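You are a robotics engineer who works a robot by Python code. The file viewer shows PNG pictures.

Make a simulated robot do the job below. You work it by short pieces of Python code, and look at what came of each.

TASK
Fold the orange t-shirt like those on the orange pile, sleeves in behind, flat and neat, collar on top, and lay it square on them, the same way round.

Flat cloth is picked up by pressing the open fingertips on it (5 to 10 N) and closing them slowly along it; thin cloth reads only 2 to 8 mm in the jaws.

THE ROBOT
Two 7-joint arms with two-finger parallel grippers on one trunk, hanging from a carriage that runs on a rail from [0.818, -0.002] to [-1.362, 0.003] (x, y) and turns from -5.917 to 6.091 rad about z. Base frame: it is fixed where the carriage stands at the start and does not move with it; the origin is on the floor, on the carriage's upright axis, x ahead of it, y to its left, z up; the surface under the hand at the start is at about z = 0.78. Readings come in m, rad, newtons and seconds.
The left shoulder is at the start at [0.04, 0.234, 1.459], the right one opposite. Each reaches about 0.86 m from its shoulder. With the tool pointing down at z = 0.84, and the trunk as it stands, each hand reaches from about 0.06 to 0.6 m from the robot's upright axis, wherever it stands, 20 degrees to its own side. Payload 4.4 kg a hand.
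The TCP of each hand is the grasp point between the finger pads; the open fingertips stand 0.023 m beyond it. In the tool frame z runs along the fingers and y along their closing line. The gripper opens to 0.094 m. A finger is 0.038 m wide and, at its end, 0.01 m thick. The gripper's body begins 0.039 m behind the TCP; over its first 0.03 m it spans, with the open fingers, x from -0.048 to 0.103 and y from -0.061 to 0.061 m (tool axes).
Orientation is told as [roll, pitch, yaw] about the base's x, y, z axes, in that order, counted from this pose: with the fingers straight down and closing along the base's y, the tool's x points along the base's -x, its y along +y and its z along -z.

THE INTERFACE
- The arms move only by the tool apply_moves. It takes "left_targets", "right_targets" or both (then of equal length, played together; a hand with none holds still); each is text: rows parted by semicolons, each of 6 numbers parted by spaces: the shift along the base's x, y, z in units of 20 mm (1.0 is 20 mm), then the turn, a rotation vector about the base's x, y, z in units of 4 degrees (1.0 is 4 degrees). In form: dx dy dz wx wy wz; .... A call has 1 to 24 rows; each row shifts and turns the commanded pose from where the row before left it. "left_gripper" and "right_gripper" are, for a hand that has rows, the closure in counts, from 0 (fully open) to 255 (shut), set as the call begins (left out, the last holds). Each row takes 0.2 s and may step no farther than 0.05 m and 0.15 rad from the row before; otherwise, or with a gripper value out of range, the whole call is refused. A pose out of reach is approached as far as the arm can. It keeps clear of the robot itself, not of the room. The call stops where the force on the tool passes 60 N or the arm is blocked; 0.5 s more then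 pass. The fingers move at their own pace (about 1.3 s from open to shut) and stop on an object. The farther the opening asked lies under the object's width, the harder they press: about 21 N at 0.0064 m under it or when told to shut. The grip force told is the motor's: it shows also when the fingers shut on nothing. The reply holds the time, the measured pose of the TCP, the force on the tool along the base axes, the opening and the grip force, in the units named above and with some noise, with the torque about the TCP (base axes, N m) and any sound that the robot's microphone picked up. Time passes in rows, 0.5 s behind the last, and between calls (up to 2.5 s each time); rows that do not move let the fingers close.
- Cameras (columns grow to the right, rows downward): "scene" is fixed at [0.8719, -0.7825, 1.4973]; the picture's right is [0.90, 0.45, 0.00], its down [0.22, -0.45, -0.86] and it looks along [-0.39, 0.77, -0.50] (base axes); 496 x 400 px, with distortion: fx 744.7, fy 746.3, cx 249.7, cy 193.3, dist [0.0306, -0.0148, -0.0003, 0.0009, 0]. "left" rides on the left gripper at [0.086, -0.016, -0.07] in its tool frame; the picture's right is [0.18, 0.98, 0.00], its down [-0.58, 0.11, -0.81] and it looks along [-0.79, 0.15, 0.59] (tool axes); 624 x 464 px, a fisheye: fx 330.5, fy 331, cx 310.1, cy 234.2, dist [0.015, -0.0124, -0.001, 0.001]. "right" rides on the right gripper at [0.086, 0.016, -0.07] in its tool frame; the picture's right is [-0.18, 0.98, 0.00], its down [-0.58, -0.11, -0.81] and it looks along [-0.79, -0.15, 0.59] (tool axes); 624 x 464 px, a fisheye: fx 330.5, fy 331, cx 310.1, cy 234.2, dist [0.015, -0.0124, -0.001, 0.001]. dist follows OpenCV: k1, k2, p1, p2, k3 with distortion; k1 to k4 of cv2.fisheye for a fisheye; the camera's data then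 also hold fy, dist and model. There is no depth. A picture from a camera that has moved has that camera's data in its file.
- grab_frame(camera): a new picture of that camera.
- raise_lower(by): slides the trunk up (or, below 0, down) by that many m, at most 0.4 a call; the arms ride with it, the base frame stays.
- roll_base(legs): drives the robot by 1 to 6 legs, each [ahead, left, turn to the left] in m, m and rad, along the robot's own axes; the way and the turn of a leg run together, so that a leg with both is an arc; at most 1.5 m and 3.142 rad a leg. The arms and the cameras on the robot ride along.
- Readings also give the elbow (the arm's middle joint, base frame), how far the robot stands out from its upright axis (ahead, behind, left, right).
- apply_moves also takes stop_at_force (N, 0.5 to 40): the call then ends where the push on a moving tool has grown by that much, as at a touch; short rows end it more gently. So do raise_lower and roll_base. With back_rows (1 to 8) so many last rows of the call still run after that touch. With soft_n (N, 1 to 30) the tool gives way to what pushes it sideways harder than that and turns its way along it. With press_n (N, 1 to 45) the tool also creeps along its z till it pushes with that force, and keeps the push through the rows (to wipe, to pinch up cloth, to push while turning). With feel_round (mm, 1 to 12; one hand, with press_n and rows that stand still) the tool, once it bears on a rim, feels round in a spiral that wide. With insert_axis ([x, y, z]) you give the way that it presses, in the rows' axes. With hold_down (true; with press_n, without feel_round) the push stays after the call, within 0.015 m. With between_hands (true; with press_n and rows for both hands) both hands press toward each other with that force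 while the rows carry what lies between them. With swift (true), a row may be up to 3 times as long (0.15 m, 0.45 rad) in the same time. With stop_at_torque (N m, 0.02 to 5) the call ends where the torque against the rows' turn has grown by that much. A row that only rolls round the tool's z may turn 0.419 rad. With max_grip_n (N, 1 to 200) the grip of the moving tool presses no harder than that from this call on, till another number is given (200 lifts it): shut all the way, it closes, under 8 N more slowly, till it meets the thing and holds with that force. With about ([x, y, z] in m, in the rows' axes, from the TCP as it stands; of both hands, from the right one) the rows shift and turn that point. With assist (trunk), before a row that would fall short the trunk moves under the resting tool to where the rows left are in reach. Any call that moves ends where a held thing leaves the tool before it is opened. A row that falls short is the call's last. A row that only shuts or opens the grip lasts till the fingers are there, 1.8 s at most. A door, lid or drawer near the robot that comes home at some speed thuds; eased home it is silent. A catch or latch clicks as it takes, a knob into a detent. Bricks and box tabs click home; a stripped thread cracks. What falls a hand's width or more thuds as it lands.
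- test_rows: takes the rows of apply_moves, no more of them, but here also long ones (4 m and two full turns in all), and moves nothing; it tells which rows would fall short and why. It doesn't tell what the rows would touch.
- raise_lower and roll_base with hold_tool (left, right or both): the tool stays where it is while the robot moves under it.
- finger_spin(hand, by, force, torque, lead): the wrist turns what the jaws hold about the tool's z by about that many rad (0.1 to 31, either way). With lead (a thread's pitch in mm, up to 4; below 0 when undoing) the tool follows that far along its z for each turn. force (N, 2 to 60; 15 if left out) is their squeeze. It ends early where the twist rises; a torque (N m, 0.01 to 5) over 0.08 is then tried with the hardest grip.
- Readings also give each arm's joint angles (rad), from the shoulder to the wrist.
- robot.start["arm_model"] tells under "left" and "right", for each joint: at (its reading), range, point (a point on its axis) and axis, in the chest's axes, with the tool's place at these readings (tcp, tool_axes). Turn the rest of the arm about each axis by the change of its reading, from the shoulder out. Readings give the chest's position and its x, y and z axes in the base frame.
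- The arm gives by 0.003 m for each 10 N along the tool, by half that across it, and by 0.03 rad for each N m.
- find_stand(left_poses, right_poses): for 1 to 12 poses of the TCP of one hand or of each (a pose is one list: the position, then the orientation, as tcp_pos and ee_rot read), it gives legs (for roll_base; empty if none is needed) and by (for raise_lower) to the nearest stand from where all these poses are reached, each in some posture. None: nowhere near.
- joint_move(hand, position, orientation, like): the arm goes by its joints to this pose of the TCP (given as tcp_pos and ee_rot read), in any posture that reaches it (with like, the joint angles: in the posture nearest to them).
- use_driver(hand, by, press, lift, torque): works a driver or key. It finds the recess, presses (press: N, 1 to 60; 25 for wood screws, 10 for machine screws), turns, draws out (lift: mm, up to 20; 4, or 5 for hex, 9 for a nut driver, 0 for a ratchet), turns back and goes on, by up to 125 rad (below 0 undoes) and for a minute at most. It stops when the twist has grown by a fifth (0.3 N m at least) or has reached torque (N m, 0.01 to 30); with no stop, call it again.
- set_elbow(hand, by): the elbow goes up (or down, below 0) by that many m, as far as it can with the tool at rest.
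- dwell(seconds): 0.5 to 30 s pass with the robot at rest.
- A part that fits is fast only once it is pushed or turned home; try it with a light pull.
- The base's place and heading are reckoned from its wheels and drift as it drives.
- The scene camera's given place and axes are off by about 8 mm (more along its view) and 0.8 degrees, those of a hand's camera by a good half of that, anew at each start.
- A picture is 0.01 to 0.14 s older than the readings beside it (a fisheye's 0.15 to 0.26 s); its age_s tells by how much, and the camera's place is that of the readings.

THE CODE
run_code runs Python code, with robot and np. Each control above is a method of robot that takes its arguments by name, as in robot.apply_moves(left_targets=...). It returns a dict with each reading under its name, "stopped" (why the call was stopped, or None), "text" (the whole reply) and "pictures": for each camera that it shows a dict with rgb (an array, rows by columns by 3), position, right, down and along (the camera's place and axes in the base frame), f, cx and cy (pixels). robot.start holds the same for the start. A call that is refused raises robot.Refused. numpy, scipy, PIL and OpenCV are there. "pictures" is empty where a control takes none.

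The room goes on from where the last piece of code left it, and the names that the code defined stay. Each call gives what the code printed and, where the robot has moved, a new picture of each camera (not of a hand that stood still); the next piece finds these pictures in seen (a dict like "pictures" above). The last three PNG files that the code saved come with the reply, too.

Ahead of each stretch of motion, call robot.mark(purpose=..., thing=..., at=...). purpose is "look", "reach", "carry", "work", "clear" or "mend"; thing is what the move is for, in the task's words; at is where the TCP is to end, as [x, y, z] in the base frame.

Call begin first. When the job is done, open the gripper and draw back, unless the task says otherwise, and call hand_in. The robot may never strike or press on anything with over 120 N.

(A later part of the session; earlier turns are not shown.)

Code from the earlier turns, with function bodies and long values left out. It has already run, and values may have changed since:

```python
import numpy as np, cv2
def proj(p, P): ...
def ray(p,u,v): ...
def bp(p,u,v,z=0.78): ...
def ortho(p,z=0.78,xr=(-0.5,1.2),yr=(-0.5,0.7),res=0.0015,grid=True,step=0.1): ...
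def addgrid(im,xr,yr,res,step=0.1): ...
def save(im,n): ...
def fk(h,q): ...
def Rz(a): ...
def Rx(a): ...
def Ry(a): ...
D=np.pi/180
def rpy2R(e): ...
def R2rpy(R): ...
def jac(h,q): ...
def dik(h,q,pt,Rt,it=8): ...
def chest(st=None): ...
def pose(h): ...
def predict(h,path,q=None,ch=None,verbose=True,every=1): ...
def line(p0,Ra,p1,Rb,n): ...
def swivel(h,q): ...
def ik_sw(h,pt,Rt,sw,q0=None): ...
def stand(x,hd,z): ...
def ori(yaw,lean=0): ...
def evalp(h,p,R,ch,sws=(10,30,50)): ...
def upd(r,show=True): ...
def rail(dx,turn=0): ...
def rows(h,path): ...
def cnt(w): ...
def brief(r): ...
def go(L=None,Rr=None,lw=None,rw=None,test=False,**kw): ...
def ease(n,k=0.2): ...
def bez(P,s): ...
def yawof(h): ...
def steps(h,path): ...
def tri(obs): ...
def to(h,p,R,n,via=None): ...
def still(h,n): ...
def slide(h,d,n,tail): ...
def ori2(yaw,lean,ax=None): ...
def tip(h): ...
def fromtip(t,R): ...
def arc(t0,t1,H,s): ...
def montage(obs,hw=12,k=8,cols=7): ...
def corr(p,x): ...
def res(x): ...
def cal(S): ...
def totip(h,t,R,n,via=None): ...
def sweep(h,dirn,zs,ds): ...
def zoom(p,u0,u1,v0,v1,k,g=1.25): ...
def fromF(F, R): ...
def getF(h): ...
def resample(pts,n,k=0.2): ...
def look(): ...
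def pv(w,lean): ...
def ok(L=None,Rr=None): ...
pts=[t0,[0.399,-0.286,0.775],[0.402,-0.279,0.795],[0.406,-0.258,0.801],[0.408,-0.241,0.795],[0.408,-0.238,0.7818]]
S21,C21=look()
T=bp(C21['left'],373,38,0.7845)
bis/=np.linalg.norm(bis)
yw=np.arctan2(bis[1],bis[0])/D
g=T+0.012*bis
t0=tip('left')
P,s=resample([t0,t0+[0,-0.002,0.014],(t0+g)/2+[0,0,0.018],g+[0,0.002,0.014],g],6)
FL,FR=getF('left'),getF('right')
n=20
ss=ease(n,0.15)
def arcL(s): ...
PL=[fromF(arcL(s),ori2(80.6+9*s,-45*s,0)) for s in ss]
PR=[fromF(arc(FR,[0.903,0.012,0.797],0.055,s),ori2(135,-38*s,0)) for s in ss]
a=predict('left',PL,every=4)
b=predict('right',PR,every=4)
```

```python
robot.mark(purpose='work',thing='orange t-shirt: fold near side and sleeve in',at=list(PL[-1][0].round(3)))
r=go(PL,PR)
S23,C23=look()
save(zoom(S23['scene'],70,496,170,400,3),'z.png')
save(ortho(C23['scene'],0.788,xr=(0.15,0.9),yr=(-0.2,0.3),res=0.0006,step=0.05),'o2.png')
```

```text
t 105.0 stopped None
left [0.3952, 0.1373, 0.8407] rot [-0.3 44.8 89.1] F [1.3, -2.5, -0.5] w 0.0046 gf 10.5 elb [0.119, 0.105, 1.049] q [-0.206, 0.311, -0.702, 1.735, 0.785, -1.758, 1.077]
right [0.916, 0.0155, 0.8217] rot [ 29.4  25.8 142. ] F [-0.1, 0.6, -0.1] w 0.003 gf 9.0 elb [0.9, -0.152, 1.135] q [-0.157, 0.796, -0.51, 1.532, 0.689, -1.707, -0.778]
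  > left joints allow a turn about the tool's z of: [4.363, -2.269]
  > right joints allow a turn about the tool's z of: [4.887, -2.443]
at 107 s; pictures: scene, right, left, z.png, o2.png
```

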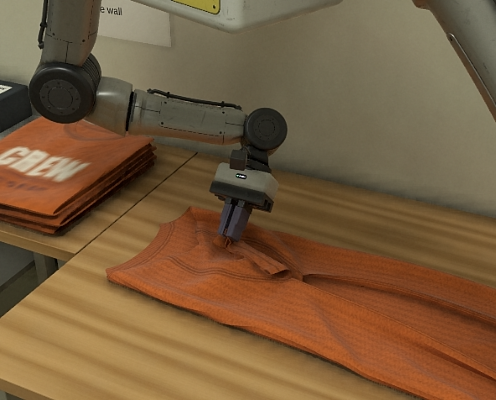

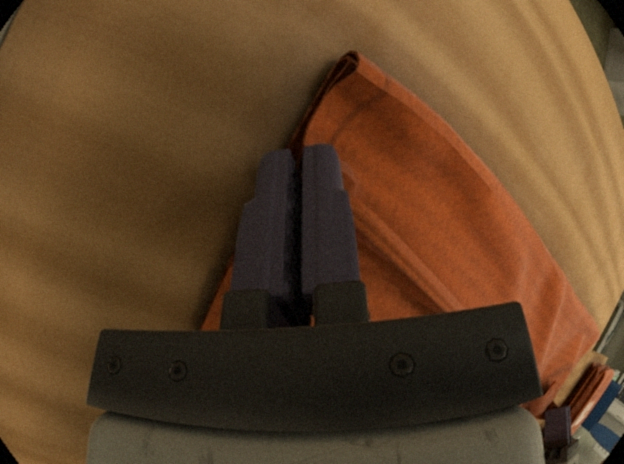

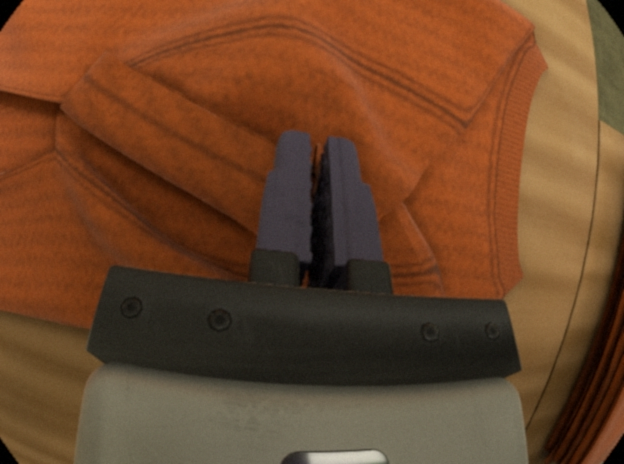

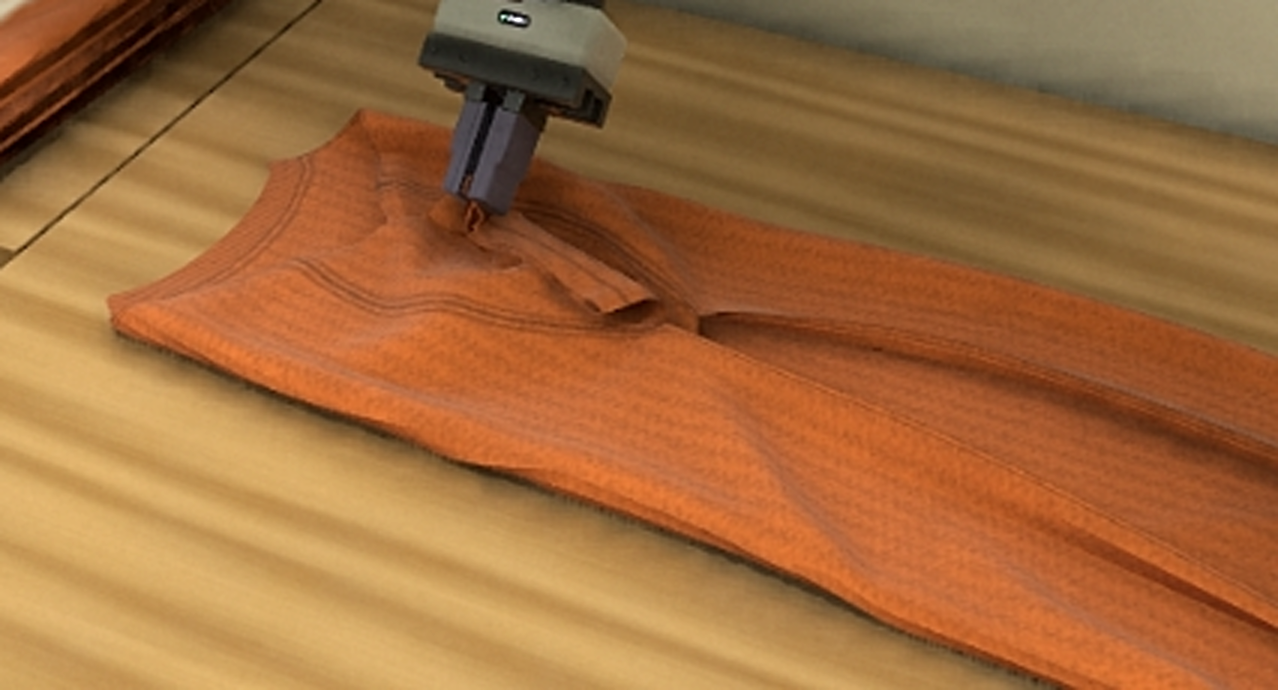

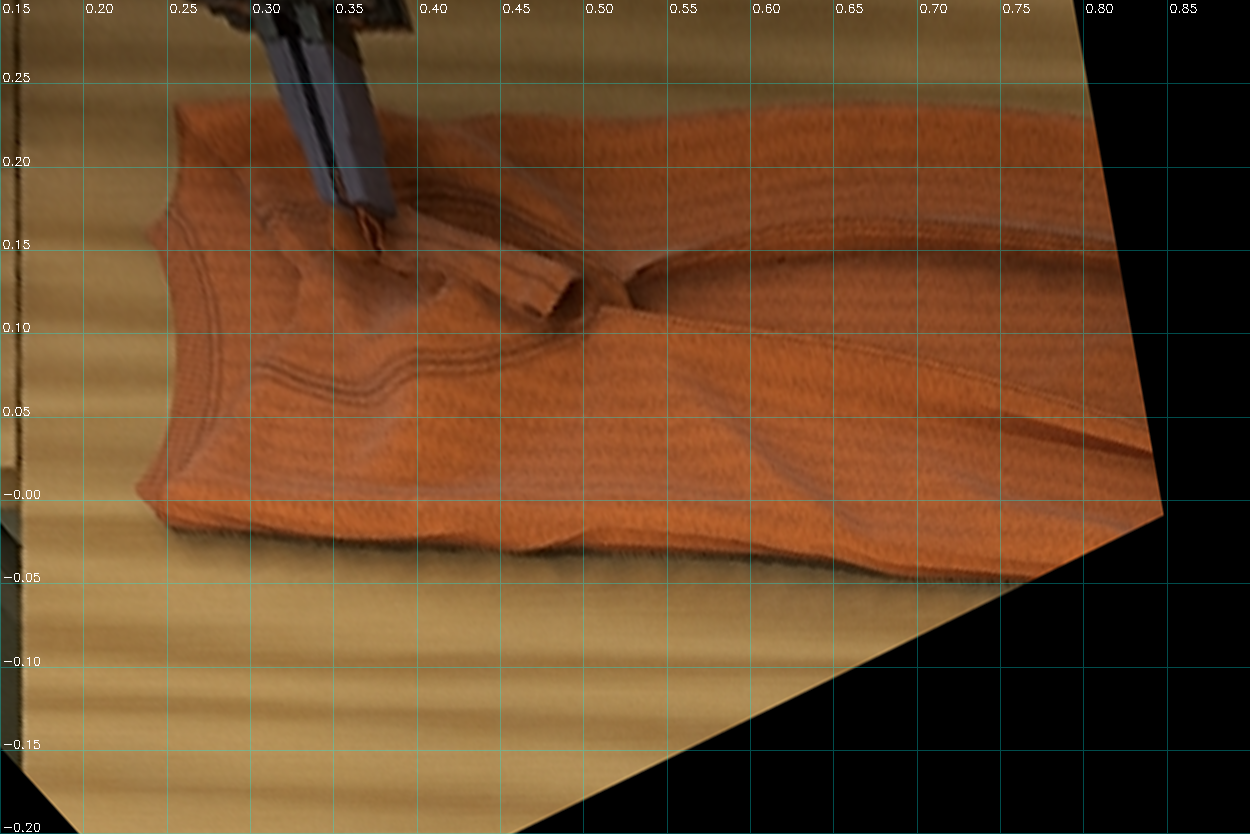

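```python
print('hem crease',bp(C23['right'],356,52,0.787))
FL=getF('left')
P,s=resample([FL,[0.396,0.10,0.89],[0.395,0.02,0.972],[0.394,-0.03,1.003],[0.394,-0.06,0.985],[0.394,-0.088,0.957]],13)
PL=[fromF(p,ori2(89-4*x,-45+38*min(1,x*1.3),0)) for p,x in zip(P,s)]
print(steps('left',PL)); a=predict('left',PL,every=4)
if ok(PL):
    robot.mark(purpose='mend',thing='orange t-shirt: near sleeve',at=list(PL[-1][0].round(3)))
    r=go(PL)
    S24,C24=look()
    save(zoom(S24['scene'],70,496,130,400,3),'z.png')
```

```text
hem crease [ 0.91548442 -0.0619948   0.787     ]
(np.float64(0.031), np.float64(0.078))
l 0 [0.395 0.132 0.85 ] elb [0.114 0.1   1.051] wr [0.395 0.244 0.968] q [-0.22  0.32 -0.71  1.79  0.77 -1.76  1.1 ] err 0.000
l 4 [0.395 0.068 0.945] elb [0.081 0.054 1.069] wr [0.395 0.142 1.089] q [-0.37  0.37 -0.89  2.25  0.4  -1.84  1.35] err 0.000
l 8 [ 0.393 -0.03   1.02 ] elb [ 0.079 -0.008  1.087] wr [ 0.393 -0.004  1.179] q [-0.51  0.33 -1.34  2.42 -0.28 -1.95  1.51] err 0.000
l 12 [ 0.392 -0.104  0.982] elb [ 0.073 -0.03   1.1  ] wr [ 0.392 -0.084  1.143] q [-0.57  0.33 -1.47  2.21 -0.42 -1.77  1.63] err 0.000
t 111.9 stopped None
left [0.3918, -0.1044, 0.9819] rot [-0.4  7.3 85.4] F [2.2, -1.1, 0.2] w 0.0046 gf 10.6 elb [0.069, -0.048, 1.11] q [-0.63, 0.321, -1.407, 2.21, -0.452, -1.744, 1.573]
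right [0.9156, 0.0153, 0.8216] rot [ 29.5  25.8 142. ] F [-1.9, -0.1, 0.9] w 0.003 gf 9.6 elb [0.9, -0.152, 1.135] q [-0.159, 0.798, -0.51, 1.532, 0.689, -1.707, -0.778]
  > left joints allow a turn about the tool's z of: [4.363, -1.92]
at 112 s; pictures: scene, left, z.png
```

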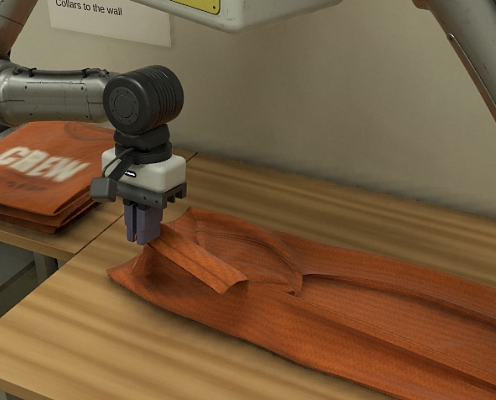

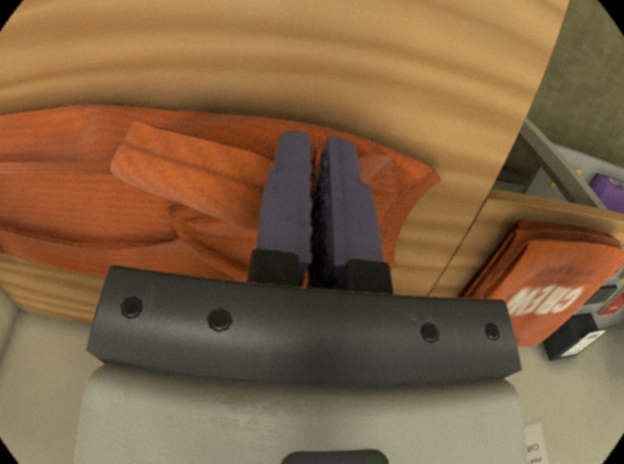

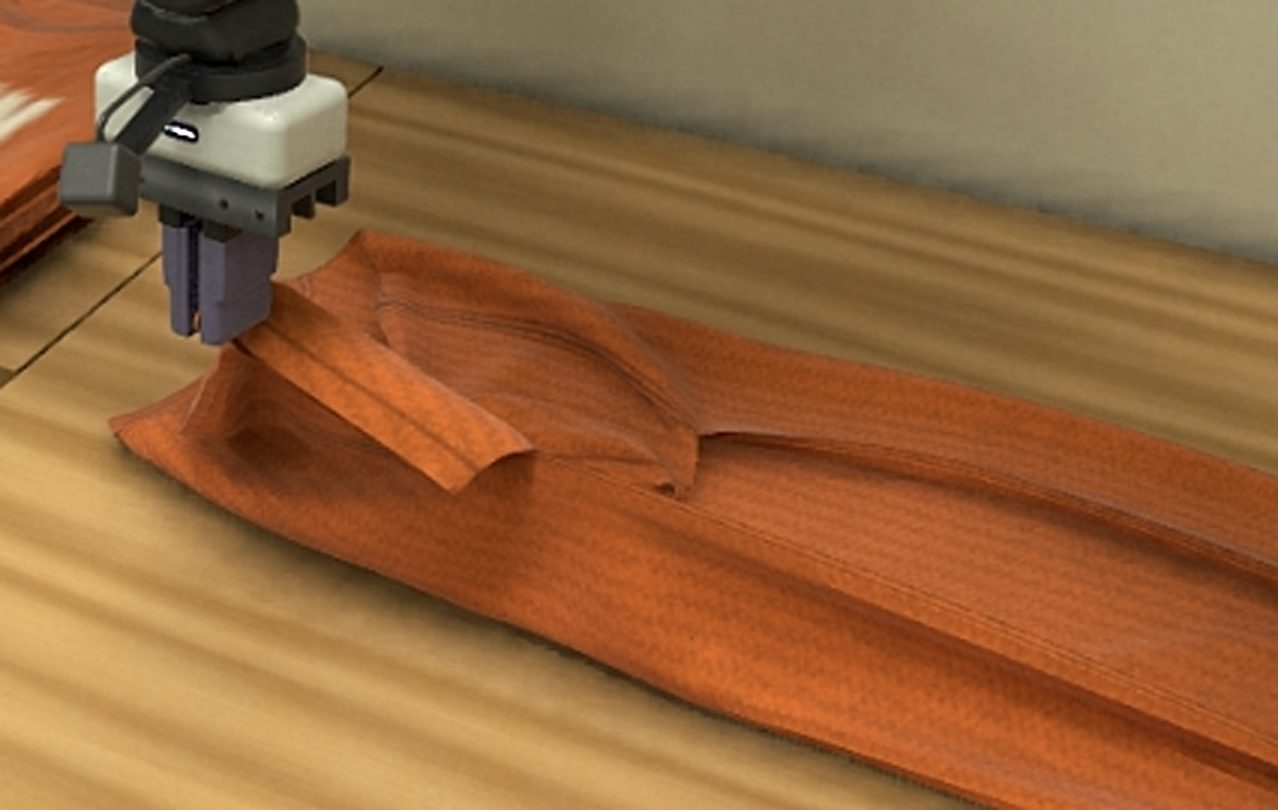

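```python
save(ortho(C24['scene'],0.786,xr=(0.15,0.9),yr=(-0.2,0.3),res=0.0006,step=0.05),'o2.png')
save(ortho(C24['left'],0.786,xr=(0.15,0.9),yr=(-0.2,0.3),res=0.0006,step=0.05),'o1.png')
save(np.hstack([zoom(S24['scene'],100,200,220,320,7),zoom(S24['left'],350,450,130,230,7)[::-1,::-1]]),'z.png')
print(getF('left'))
```

```text
[ 0.39324647 -0.08853108  0.95667927]
at 112 s; pictures: o2.png, o1.png, z.png
```

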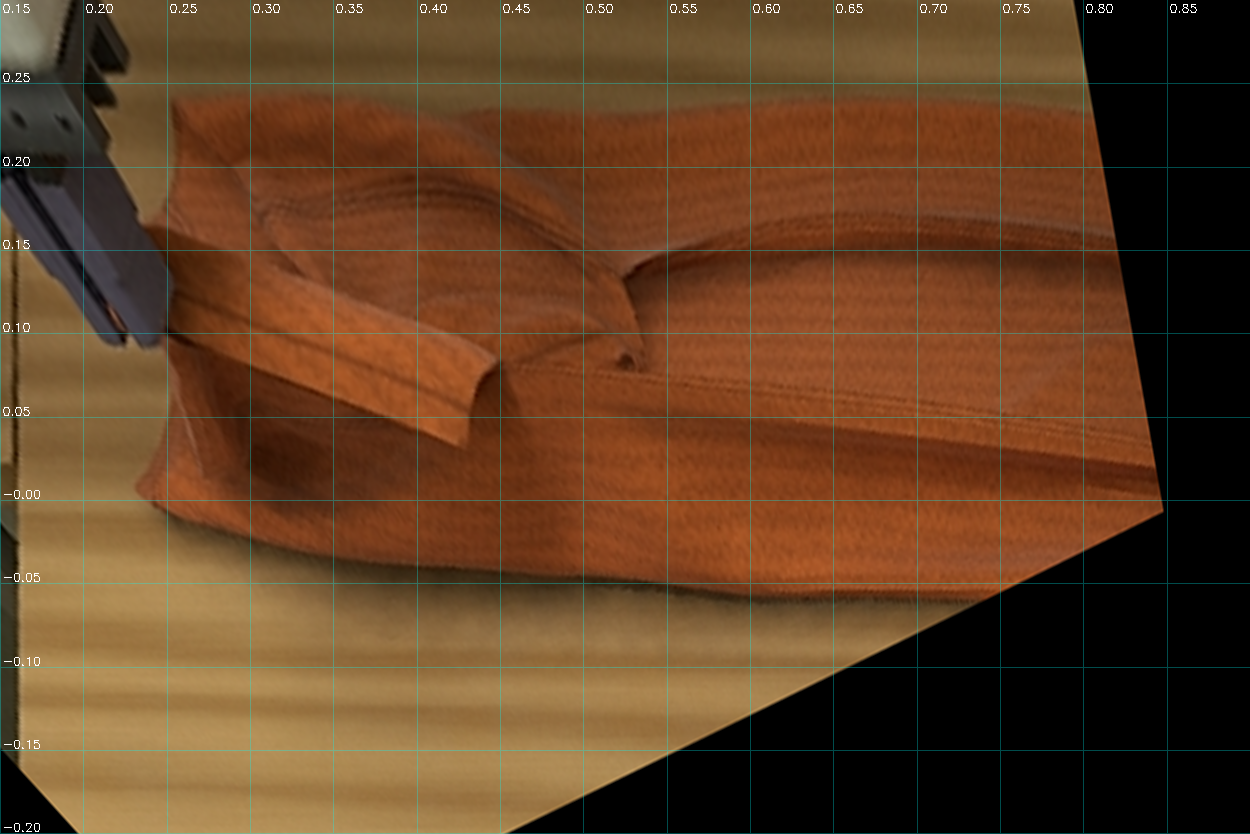

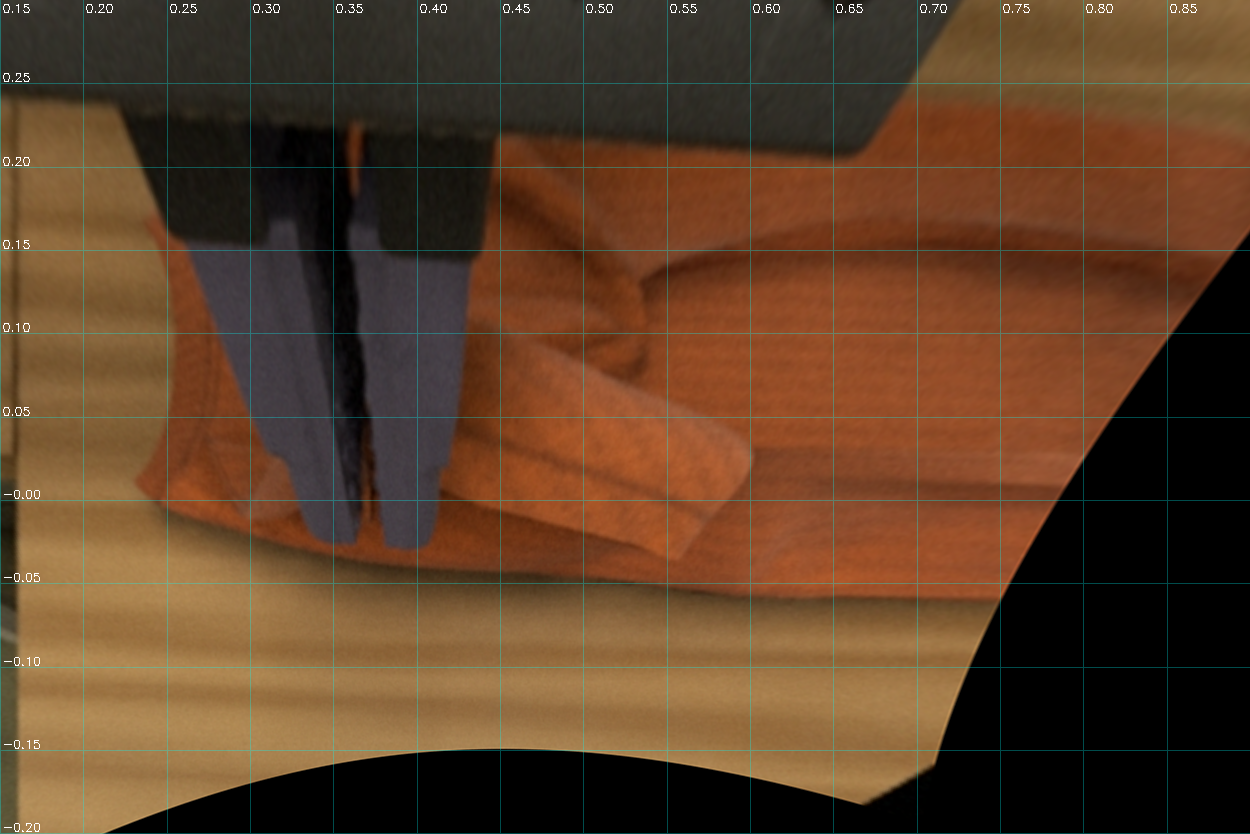

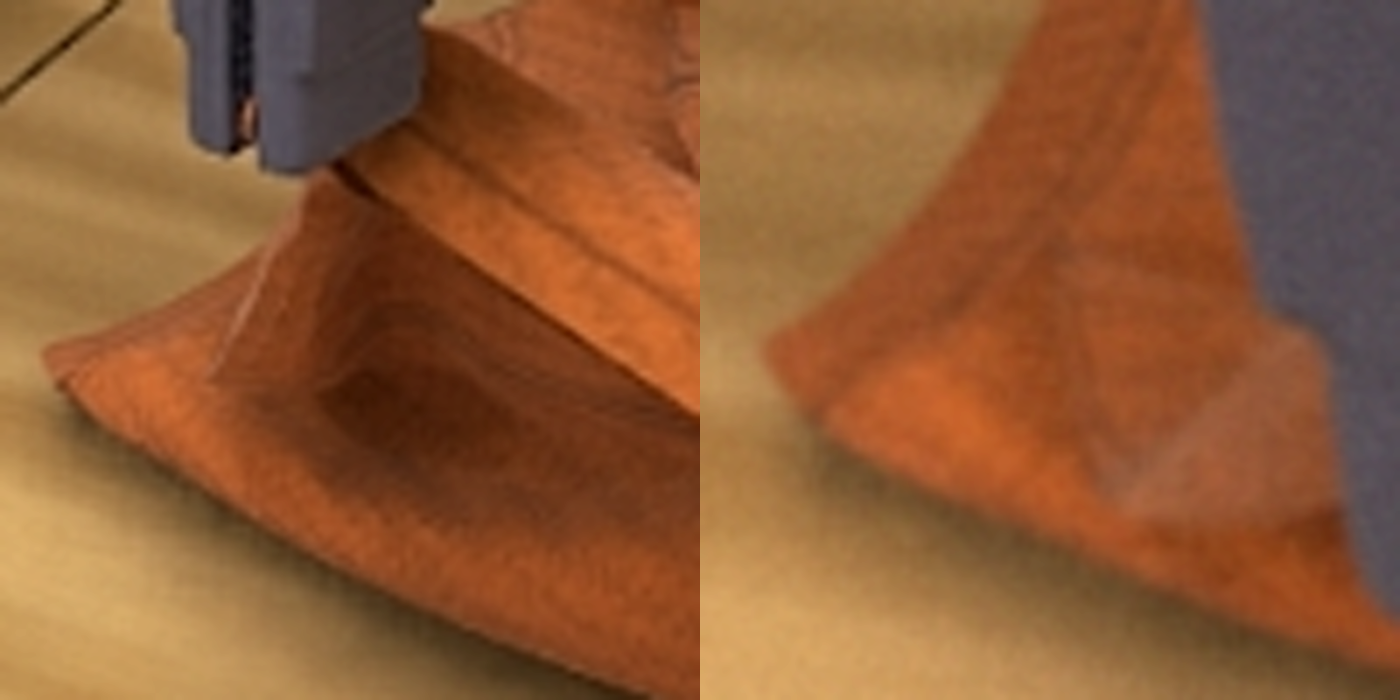

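```python
FL,FR=getF('left'),getF('right'); n=9; ss=ease(n)
PL=[fromF(bez([FL,[0.398,-0.16,0.965],[0.40,-0.215,0.895]],s),ori2(85-3*s,-7+7*s,0)) for s in ss]
PR=[fromF(bez([FR,[0.897,-0.035,0.865],[0.893,-0.095,0.835]],s),ori2(135,-38+28*s,0)) for s in ss]
print(steps('left',PL),steps('right',PR)); a=predict('left',PL,every=9); b=predict('right',PR,every=9)
if ok(PL,PR) and max(o[2][3][0] for o in b)<0.96:
    robot.mark(purpose='mend',thing='orange t-shirt: near side',at=list(PL[-1][0].round(3)))
    r=go(PL,PR)
    S25,C25=look()
    save(zoom(S25['scene'],40,496,130,400,3),'z.png')
```

```text
(np.float64(0.021), np.float64(0.017)) (np.float64(0.02), np.float64(0.062))
l 0 [ 0.392 -0.112  0.982] elb [ 0.07  -0.051  1.112] wr [ 0.392 -0.094  1.143] q [-0.64  0.32 -1.43  2.19 -0.48 -1.74  1.58] err 0.000
l 8 [ 0.397 -0.234  0.918] elb [ 0.106 -0.093  1.122] wr [ 0.397 -0.234  1.08 ] q [-0.7   0.19 -1.56  1.7  -0.7  -1.52  1.82] err 0.000
r 0 [0.915 0.009 0.829] elb [ 0.904 -0.164  1.143] wr [0.915 0.106 0.959] q [-0.2   0.83 -0.49  1.59  0.7  -1.68 -0.76] err 0.000
r 8 [ 0.906 -0.104  0.86 ] elb [ 0.922 -0.284  1.272] wr [ 0.906 -0.076  1.02 ] q [-0.93  1.06 -0.13  1.9   0.67 -0.94 -0.64] err 0.000
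t 114.7 stopped None
left [0.397, -0.2332, 0.9179] rot [-0.2  0.1 81.8] F [1.3, 0.5, 2.8] w 0.0046 gf 10.7 elb [0.105, -0.09, 1.121] q [-0.693, 0.19, -1.564, 1.7, -0.693, -1.515, 1.822]
right [0.9065, -0.1044, 0.8601] rot [  6.9   7.3 135.4] F [-0.6, 1.9, 0.5] w 0.0028 gf 8.9 elb [0.92, -0.286, 1.27] q [-0.932, 1.051, -0.126, 1.906, 0.658, -0.948, -0.646]
  > left joints allow a turn about the tool's z of: [3.491, -1.571]
  > right joints allow a turn about the tool's z of: [4.538, -2.793]
at 115 s; pictures: scene, right, left, z.png
```

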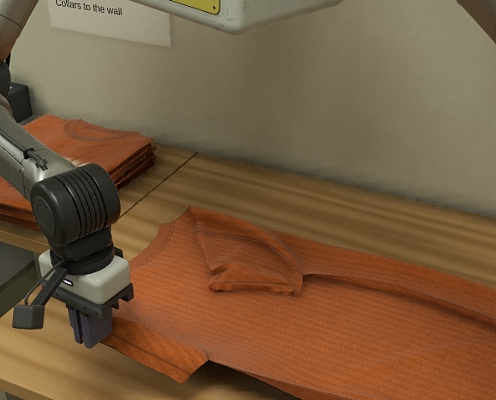

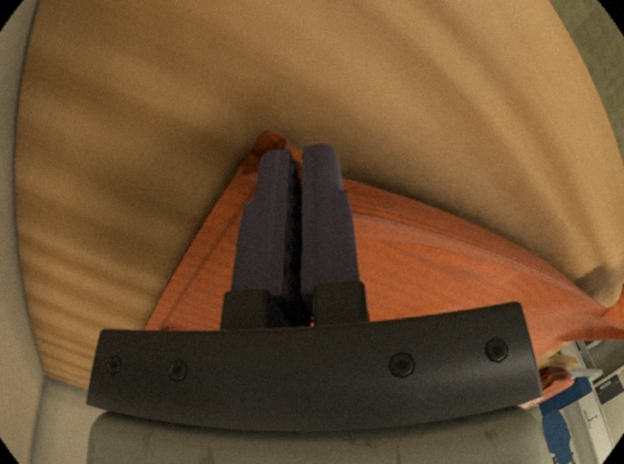

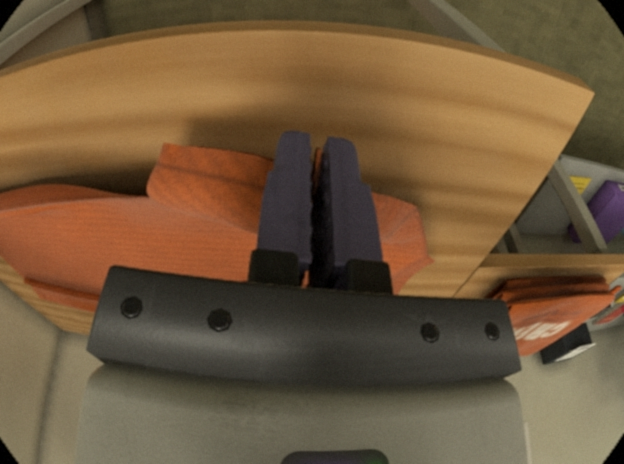

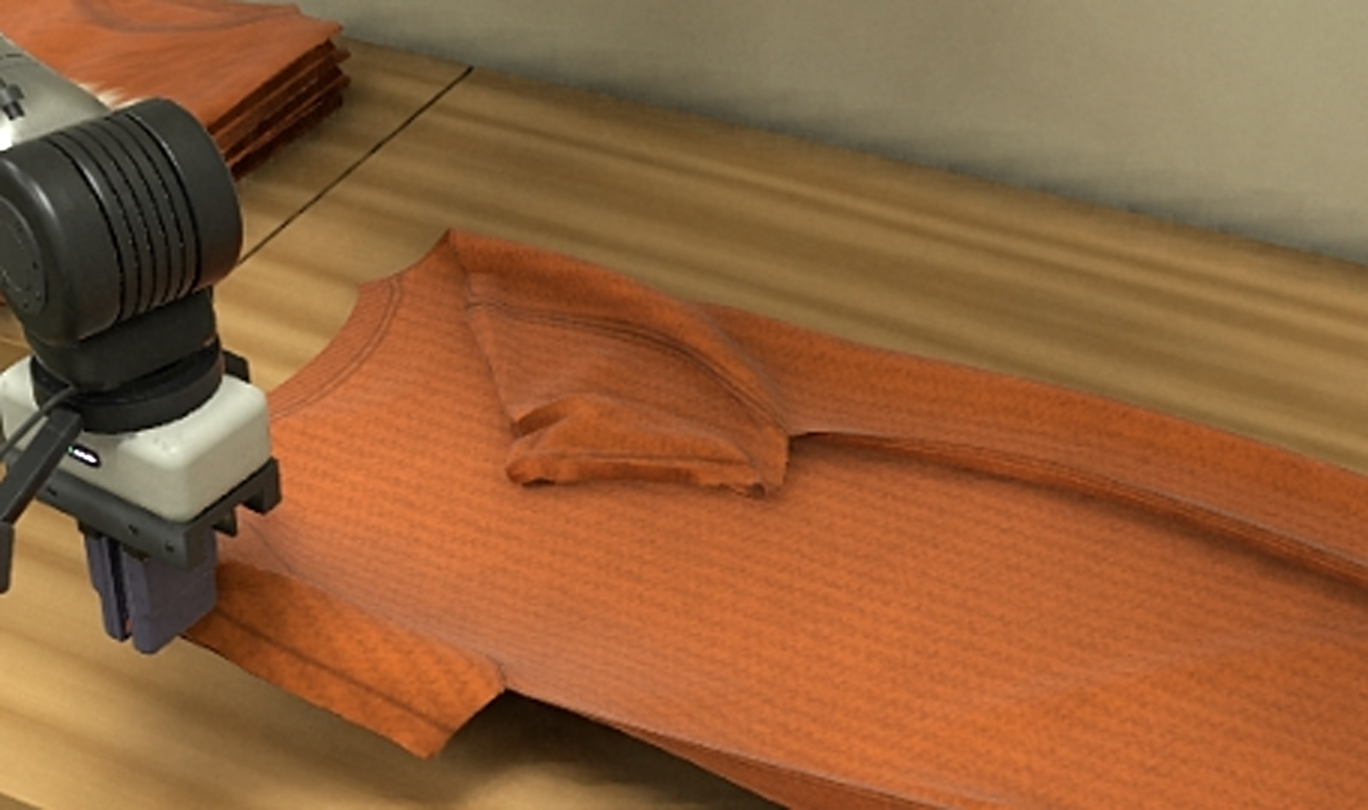

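```python
FL,FR=getF('left'),getF('right'); n=14
P,s=resample([FL,[0.402,-0.17,0.918],[0.403,-0.12,0.932],[0.404,-0.06,0.928],[0.404,0.02,0.877],[0.404,0.085,0.822]],n)
PL=[fromF(p,ori2(82+7*x,-52*min(1,x*1.15),0)) for p,x in zip(P,s)]
P2,s=resample([FR,[0.893,-0.075,0.842],[0.894,-0.05,0.838],[0.897,-0.02,0.818],[0.90,0.008,0.798]],n)
PR=[fromF(p,ori2(135,-10-30*x,0)) for p,x in zip(P2,s)]
print(steps('left',PL),steps('right',PR)); a=predict('left',PL,every=19); b=predict('right',PR,every=19)
if ok(PL,PR) and max(o[2][3][0] for o in b)<0.96 and max(o[2][3][1] for o in a)<0.25:
    robot.mark(purpose='work',thing='orange t-shirt: fold near side and sleeve in',at=list(PL[-1][0].round(3)))
    r=go(PL,PR)
    S26,C26=look()
    save(zoom(S26['scene'],70,496,170,400,3),'z.png')
    save(ortho(C26['scene'],0.786,xr=(0.15,0.9),yr=(-0.2,0.3),res=0.0006,step=0.05),'o2.png')
```

```text
(np.float64(0.031), np.float64(0.087)) (np.float64(0.011), np.float64(0.044))
l 0 [ 0.398 -0.224  0.923] elb [ 0.101 -0.087  1.12 ] wr [ 0.398 -0.22   1.085] q [-0.69  0.2  -1.55  1.75 -0.66 -1.53  1.79] err 0.000
l 13 [0.404 0.091 0.851] elb [0.118 0.095 1.049] wr [0.404 0.219 0.951] q [-0.23  0.31 -0.77  1.74  0.88 -1.75  1.13] err 0.000
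r 0 [ 0.907 -0.101  0.861] elb [ 0.922 -0.283  1.269] wr [ 0.907 -0.071  1.02 ] q [-0.91  1.06 -0.13  1.91  0.67 -0.97 -0.65] err 0.000
r 13 [0.913 0.012 0.824] elb [ 0.901 -0.152  1.135] wr [0.913 0.117 0.948] q [-0.15  0.8  -0.52  1.54  0.69 -1.74 -0.76] err 0.000
t 118.8 stopped None
left [0.4042, 0.0914, 0.8514] rot [-1.5 51.7 88.2] F [0.1, -0.6, -0.8] w 0.0046 gf 9.8 elb [0.119, 0.093, 1.05] q [-0.232, 0.305, -0.768, 1.74, 0.873, -1.747, 1.129]
right [0.9135, 0.0126, 0.8239] rot [ 30.5  27.  142.4] F [-0.8, 0.6, 0.6] w 0.0028 gf 8.3 elb [0.9, -0.151, 1.136] q [-0.154, 0.798, -0.524, 1.534, 0.689, -1.73, -0.763]
  > left joints allow a turn about the tool's z of: [4.363, -2.094]
  > right joints allow a turn about the tool's z of: [4.887, -2.443]
at 119 s; pictures: scene, right, left, z.png, o2.png
```

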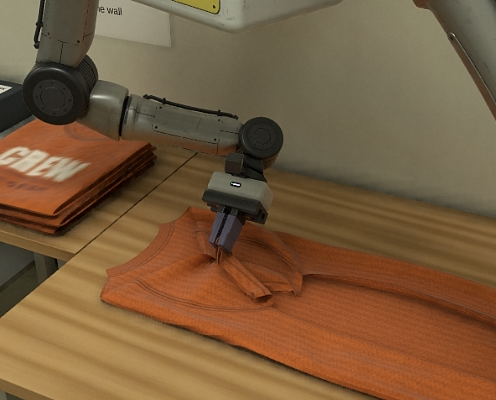

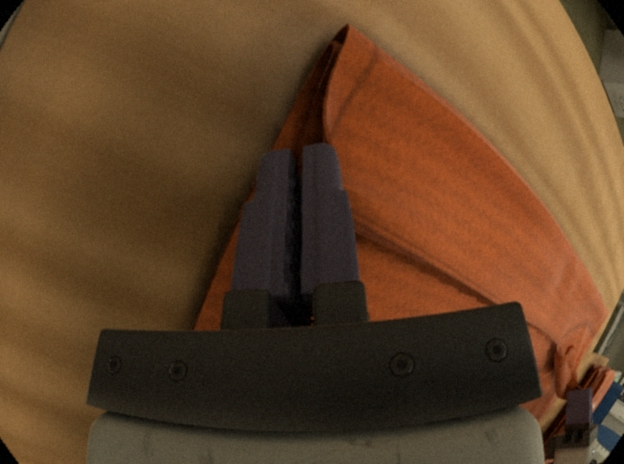

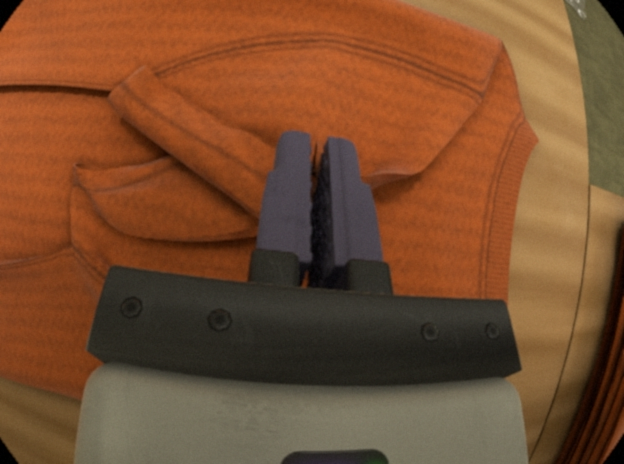

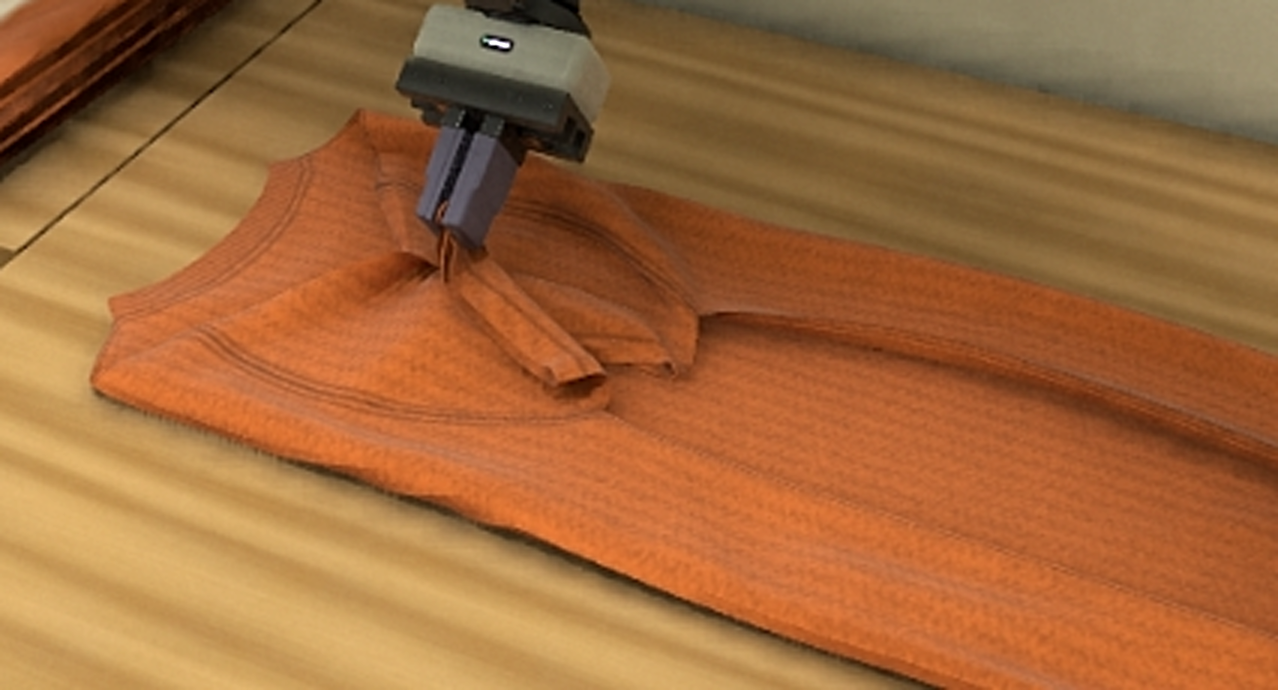

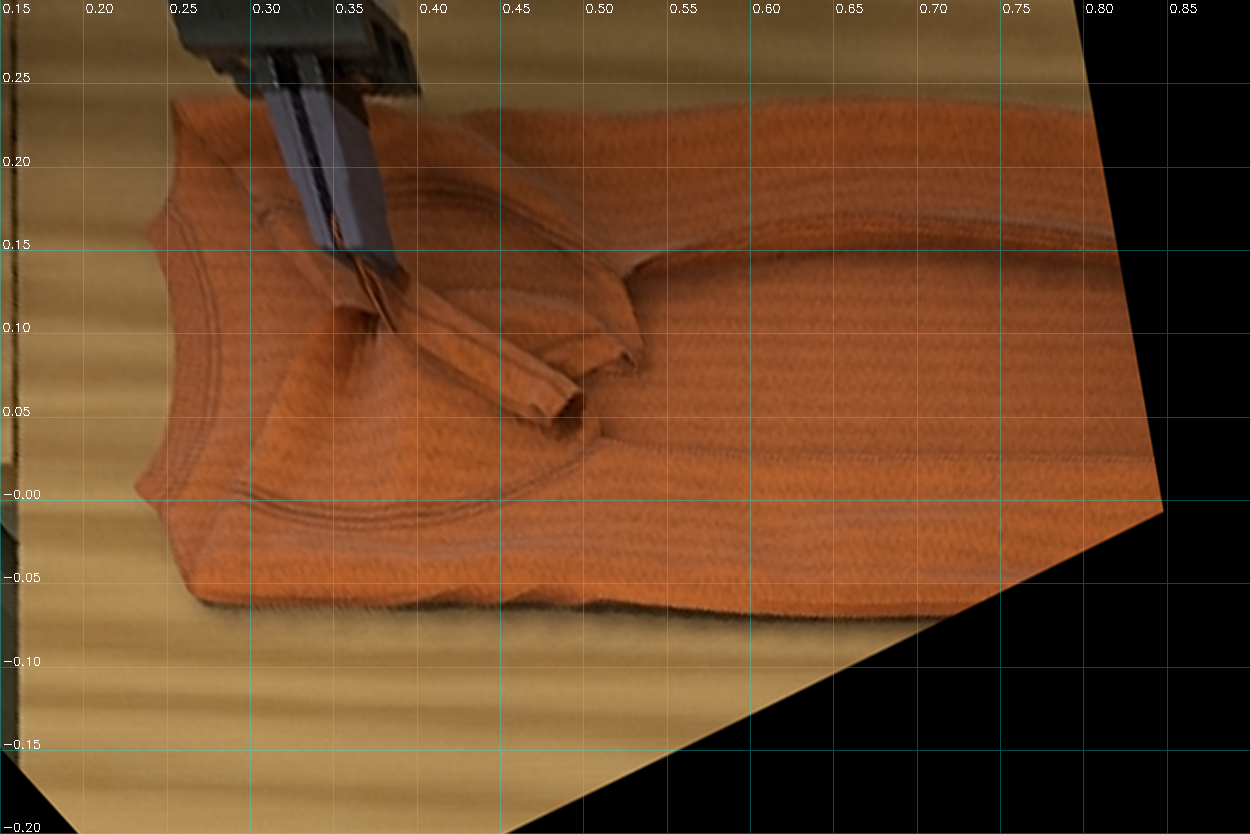

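```python
print('hem crease',bp(C26['right'],348,25,0.787))
FL,FR=getF('left'),getF('right'); n=5; ss=ease(n)
PL=[fromF(FL+(np.array([0.402,0.112,0.815])-FL)*s,ori2(89,-52-6*s,0)) for s in ss]
PR=[fromF(FR+(np.array([0.902,0.030,0.795])-FR)*s,ori2(135,-40-8*s,0)) for s in ss]
if ok(PL,PR):
    r=go(PL,PR)
    S27,C27=look()
    save(ortho(C27['scene'],0.786,xr=(0.15,0.9),yr=(-0.2,0.3),res=0.0006,step=0.05),'o2.png')
    save(ortho(C27['right'],0.787,xr=(0.6,0.98),yr=(-0.12,0.15),res=0.0005,step=0.02),'o1.png')
```

```text
hem crease [ 0.92116545 -0.07692161  0.787     ]
t 120.6 stopped None
left [0.4019, 0.1211, 0.8435] rot [-1.9 58.1 87.7] F [1.1, -1.6, 0.4] w 0.0046 gf 10.4 elb [0.126, 0.129, 1.047] q [-0.131, 0.323, -0.78, 1.618, 1.044, -1.768, 1.087]
right [0.9148, 0.0376, 0.8206] rot [ 38.4  31.7 146.5] F [0.0, 0.0, 1.1] w 0.0028 gf 8.1 elb [0.892, -0.109, 1.116] q [-0.014, 0.723, -0.597, 1.391, 0.67, -1.874, -0.798]
  > left joints allow a turn about the tool's z of: [4.189, -2.094]
  > right joints allow a turn about the tool's z of: [4.014, -2.443]
at 121 s; pictures: scene, right, left, o2.png, o1.png
```

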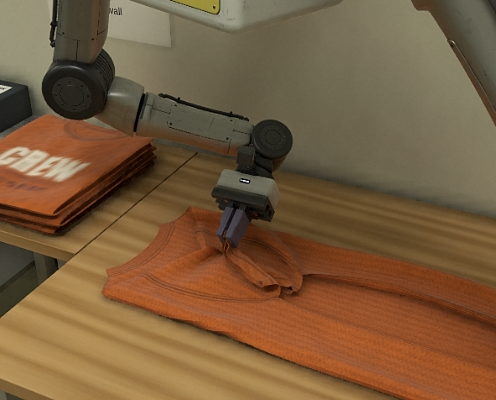

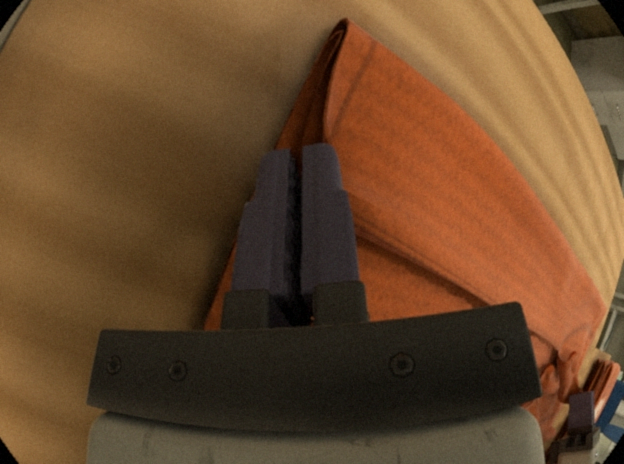

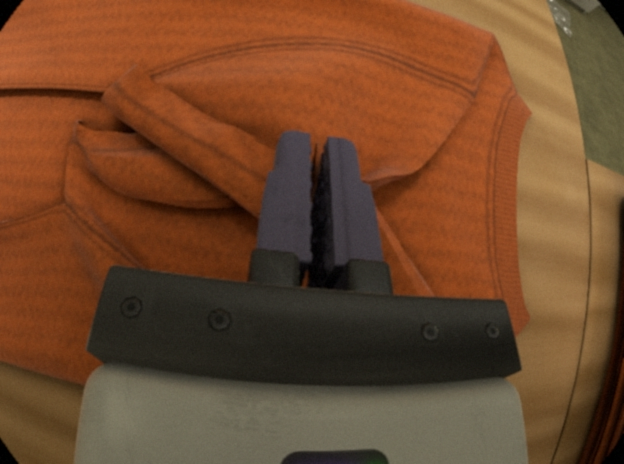

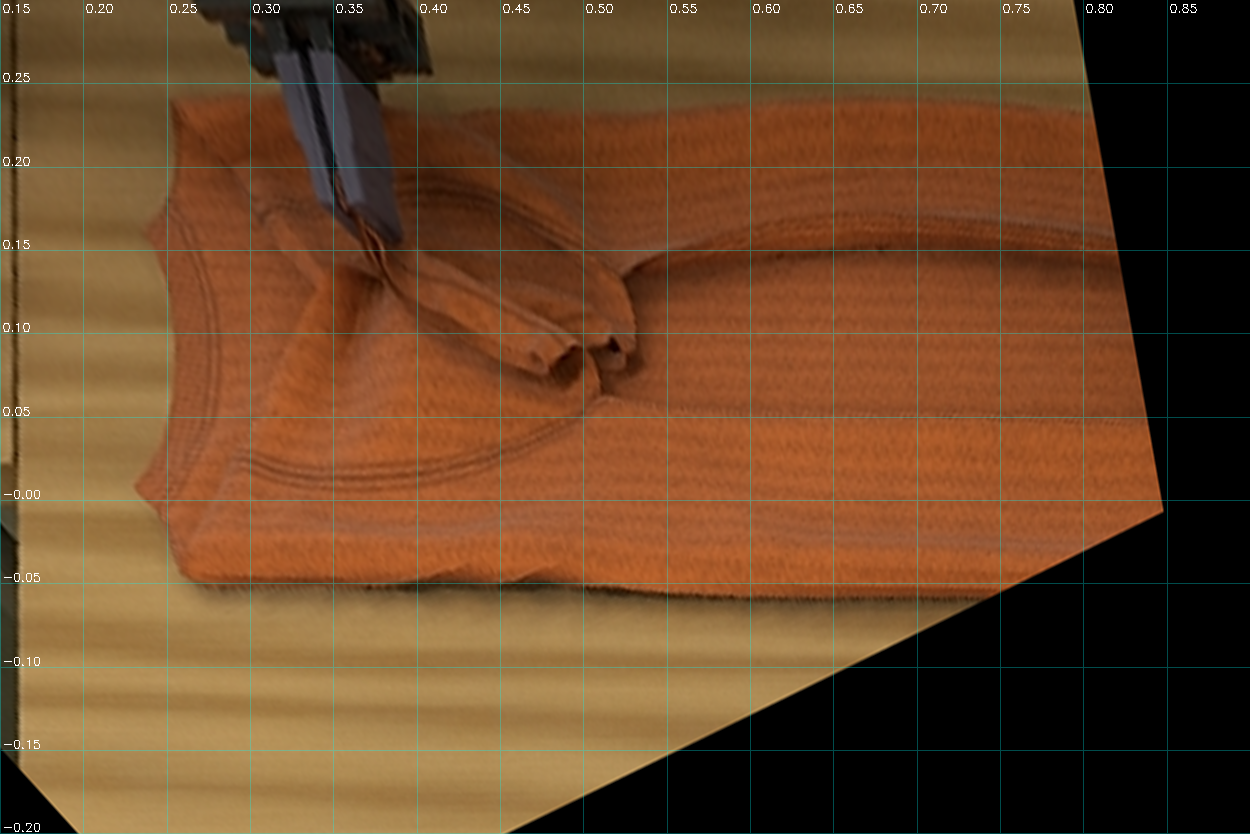

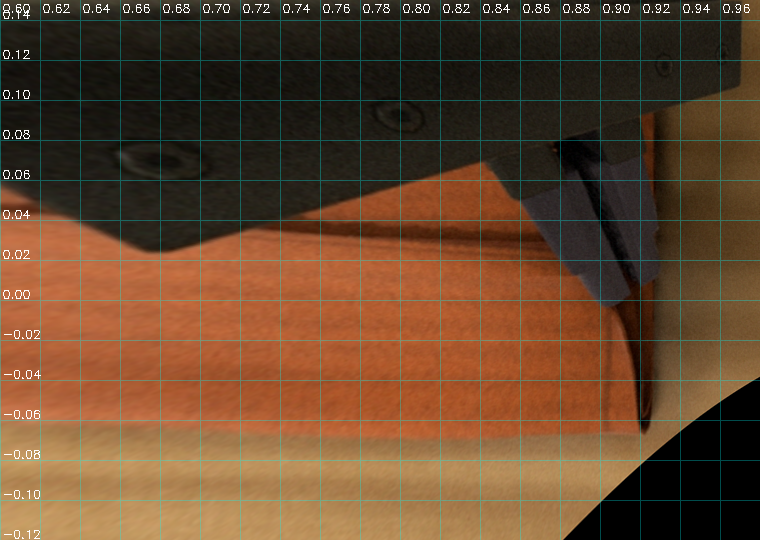

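```python
pL,RL=pose('left'); pR,RR=pose('right')
PL=[(pL,RL)]*3+[(pL+np.array([0.01,0.035,0.075])*s,ori2(89,-58+38*s,0)) for s in ease(7)]
PR=[(pR+np.array([0,0.002,0.004])*(i+1),RR) for i in range(3)]+[(pR+np.array([0,0.006,0.012])+np.array([-0.01,0.02,0.06])*s,ori2(135,-48+38*s,0)) for s in ease(7)]
a=predict('left',PL,every=19); b=predict('right',PR,every=19)
if ok(PL,PR) and max(o[2][3][0] for o in b)<0.96:
    robot.mark(purpose='clear',thing='orange t-shirt: near side',at=list(PL[-1][0].round(3)))
    r=go(PL,PR,lw=0.05,rw=0.04)
    S28,C28=look()
    save(zoom(S28['scene'],90,400,190,350,4.5),'z.png')
```

```text
l 0 [0.402 0.121 0.844] elb [0.126 0.129 1.047] wr [0.402 0.259 0.929] q [-0.13  0.32 -0.78  1.62  1.04 -1.77  1.09] err 0.000
l 9 [0.412 0.156 0.918] elb [0.094 0.138 1.057] wr [0.412 0.212 1.071] q [-0.14  0.42 -0.92  2.13  0.49 -1.77  1.4 ] err 0.000
r 0 [0.915 0.04  0.825] elb [ 0.894 -0.109  1.117] wr [0.915 0.16  0.933] q [-0.01  0.73 -0.59  1.4   0.68 -1.89 -0.79] err 0.000
r 9 [0.905 0.064 0.893] elb [ 0.921 -0.207  1.184] wr [0.905 0.092 1.052] q [-0.39  0.93 -0.28  1.93  0.73 -1.4  -0.67] err 0.000
t 124.2 stopped None
left [0.4115, 0.1566, 0.9185] rot [-0.3 20.2 89.4] F [0.1, -2.3, 1.3] w 0.0502 gf 0.1 elb [0.093, 0.136, 1.058] q [-0.141, 0.421, -0.909, 2.129, 0.49, -1.772, 1.398]
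right [0.9056, 0.0632, 0.8919] rot [  7.3   7.2 135.5] F [-0.4, 0.4, 0.0] w 0.0396 gf 0.1 elb [0.919, -0.207, 1.183] q [-0.391, 0.927, -0.271, 1.927, 0.724, -1.407, -0.679]
  > left joints allow a turn about the tool's z of: [5.585, -2.269]
  > right joints allow a turn about the tool's z of: [4.363, -2.618]
at 124 s; pictures: scene, right, left, z.png
```

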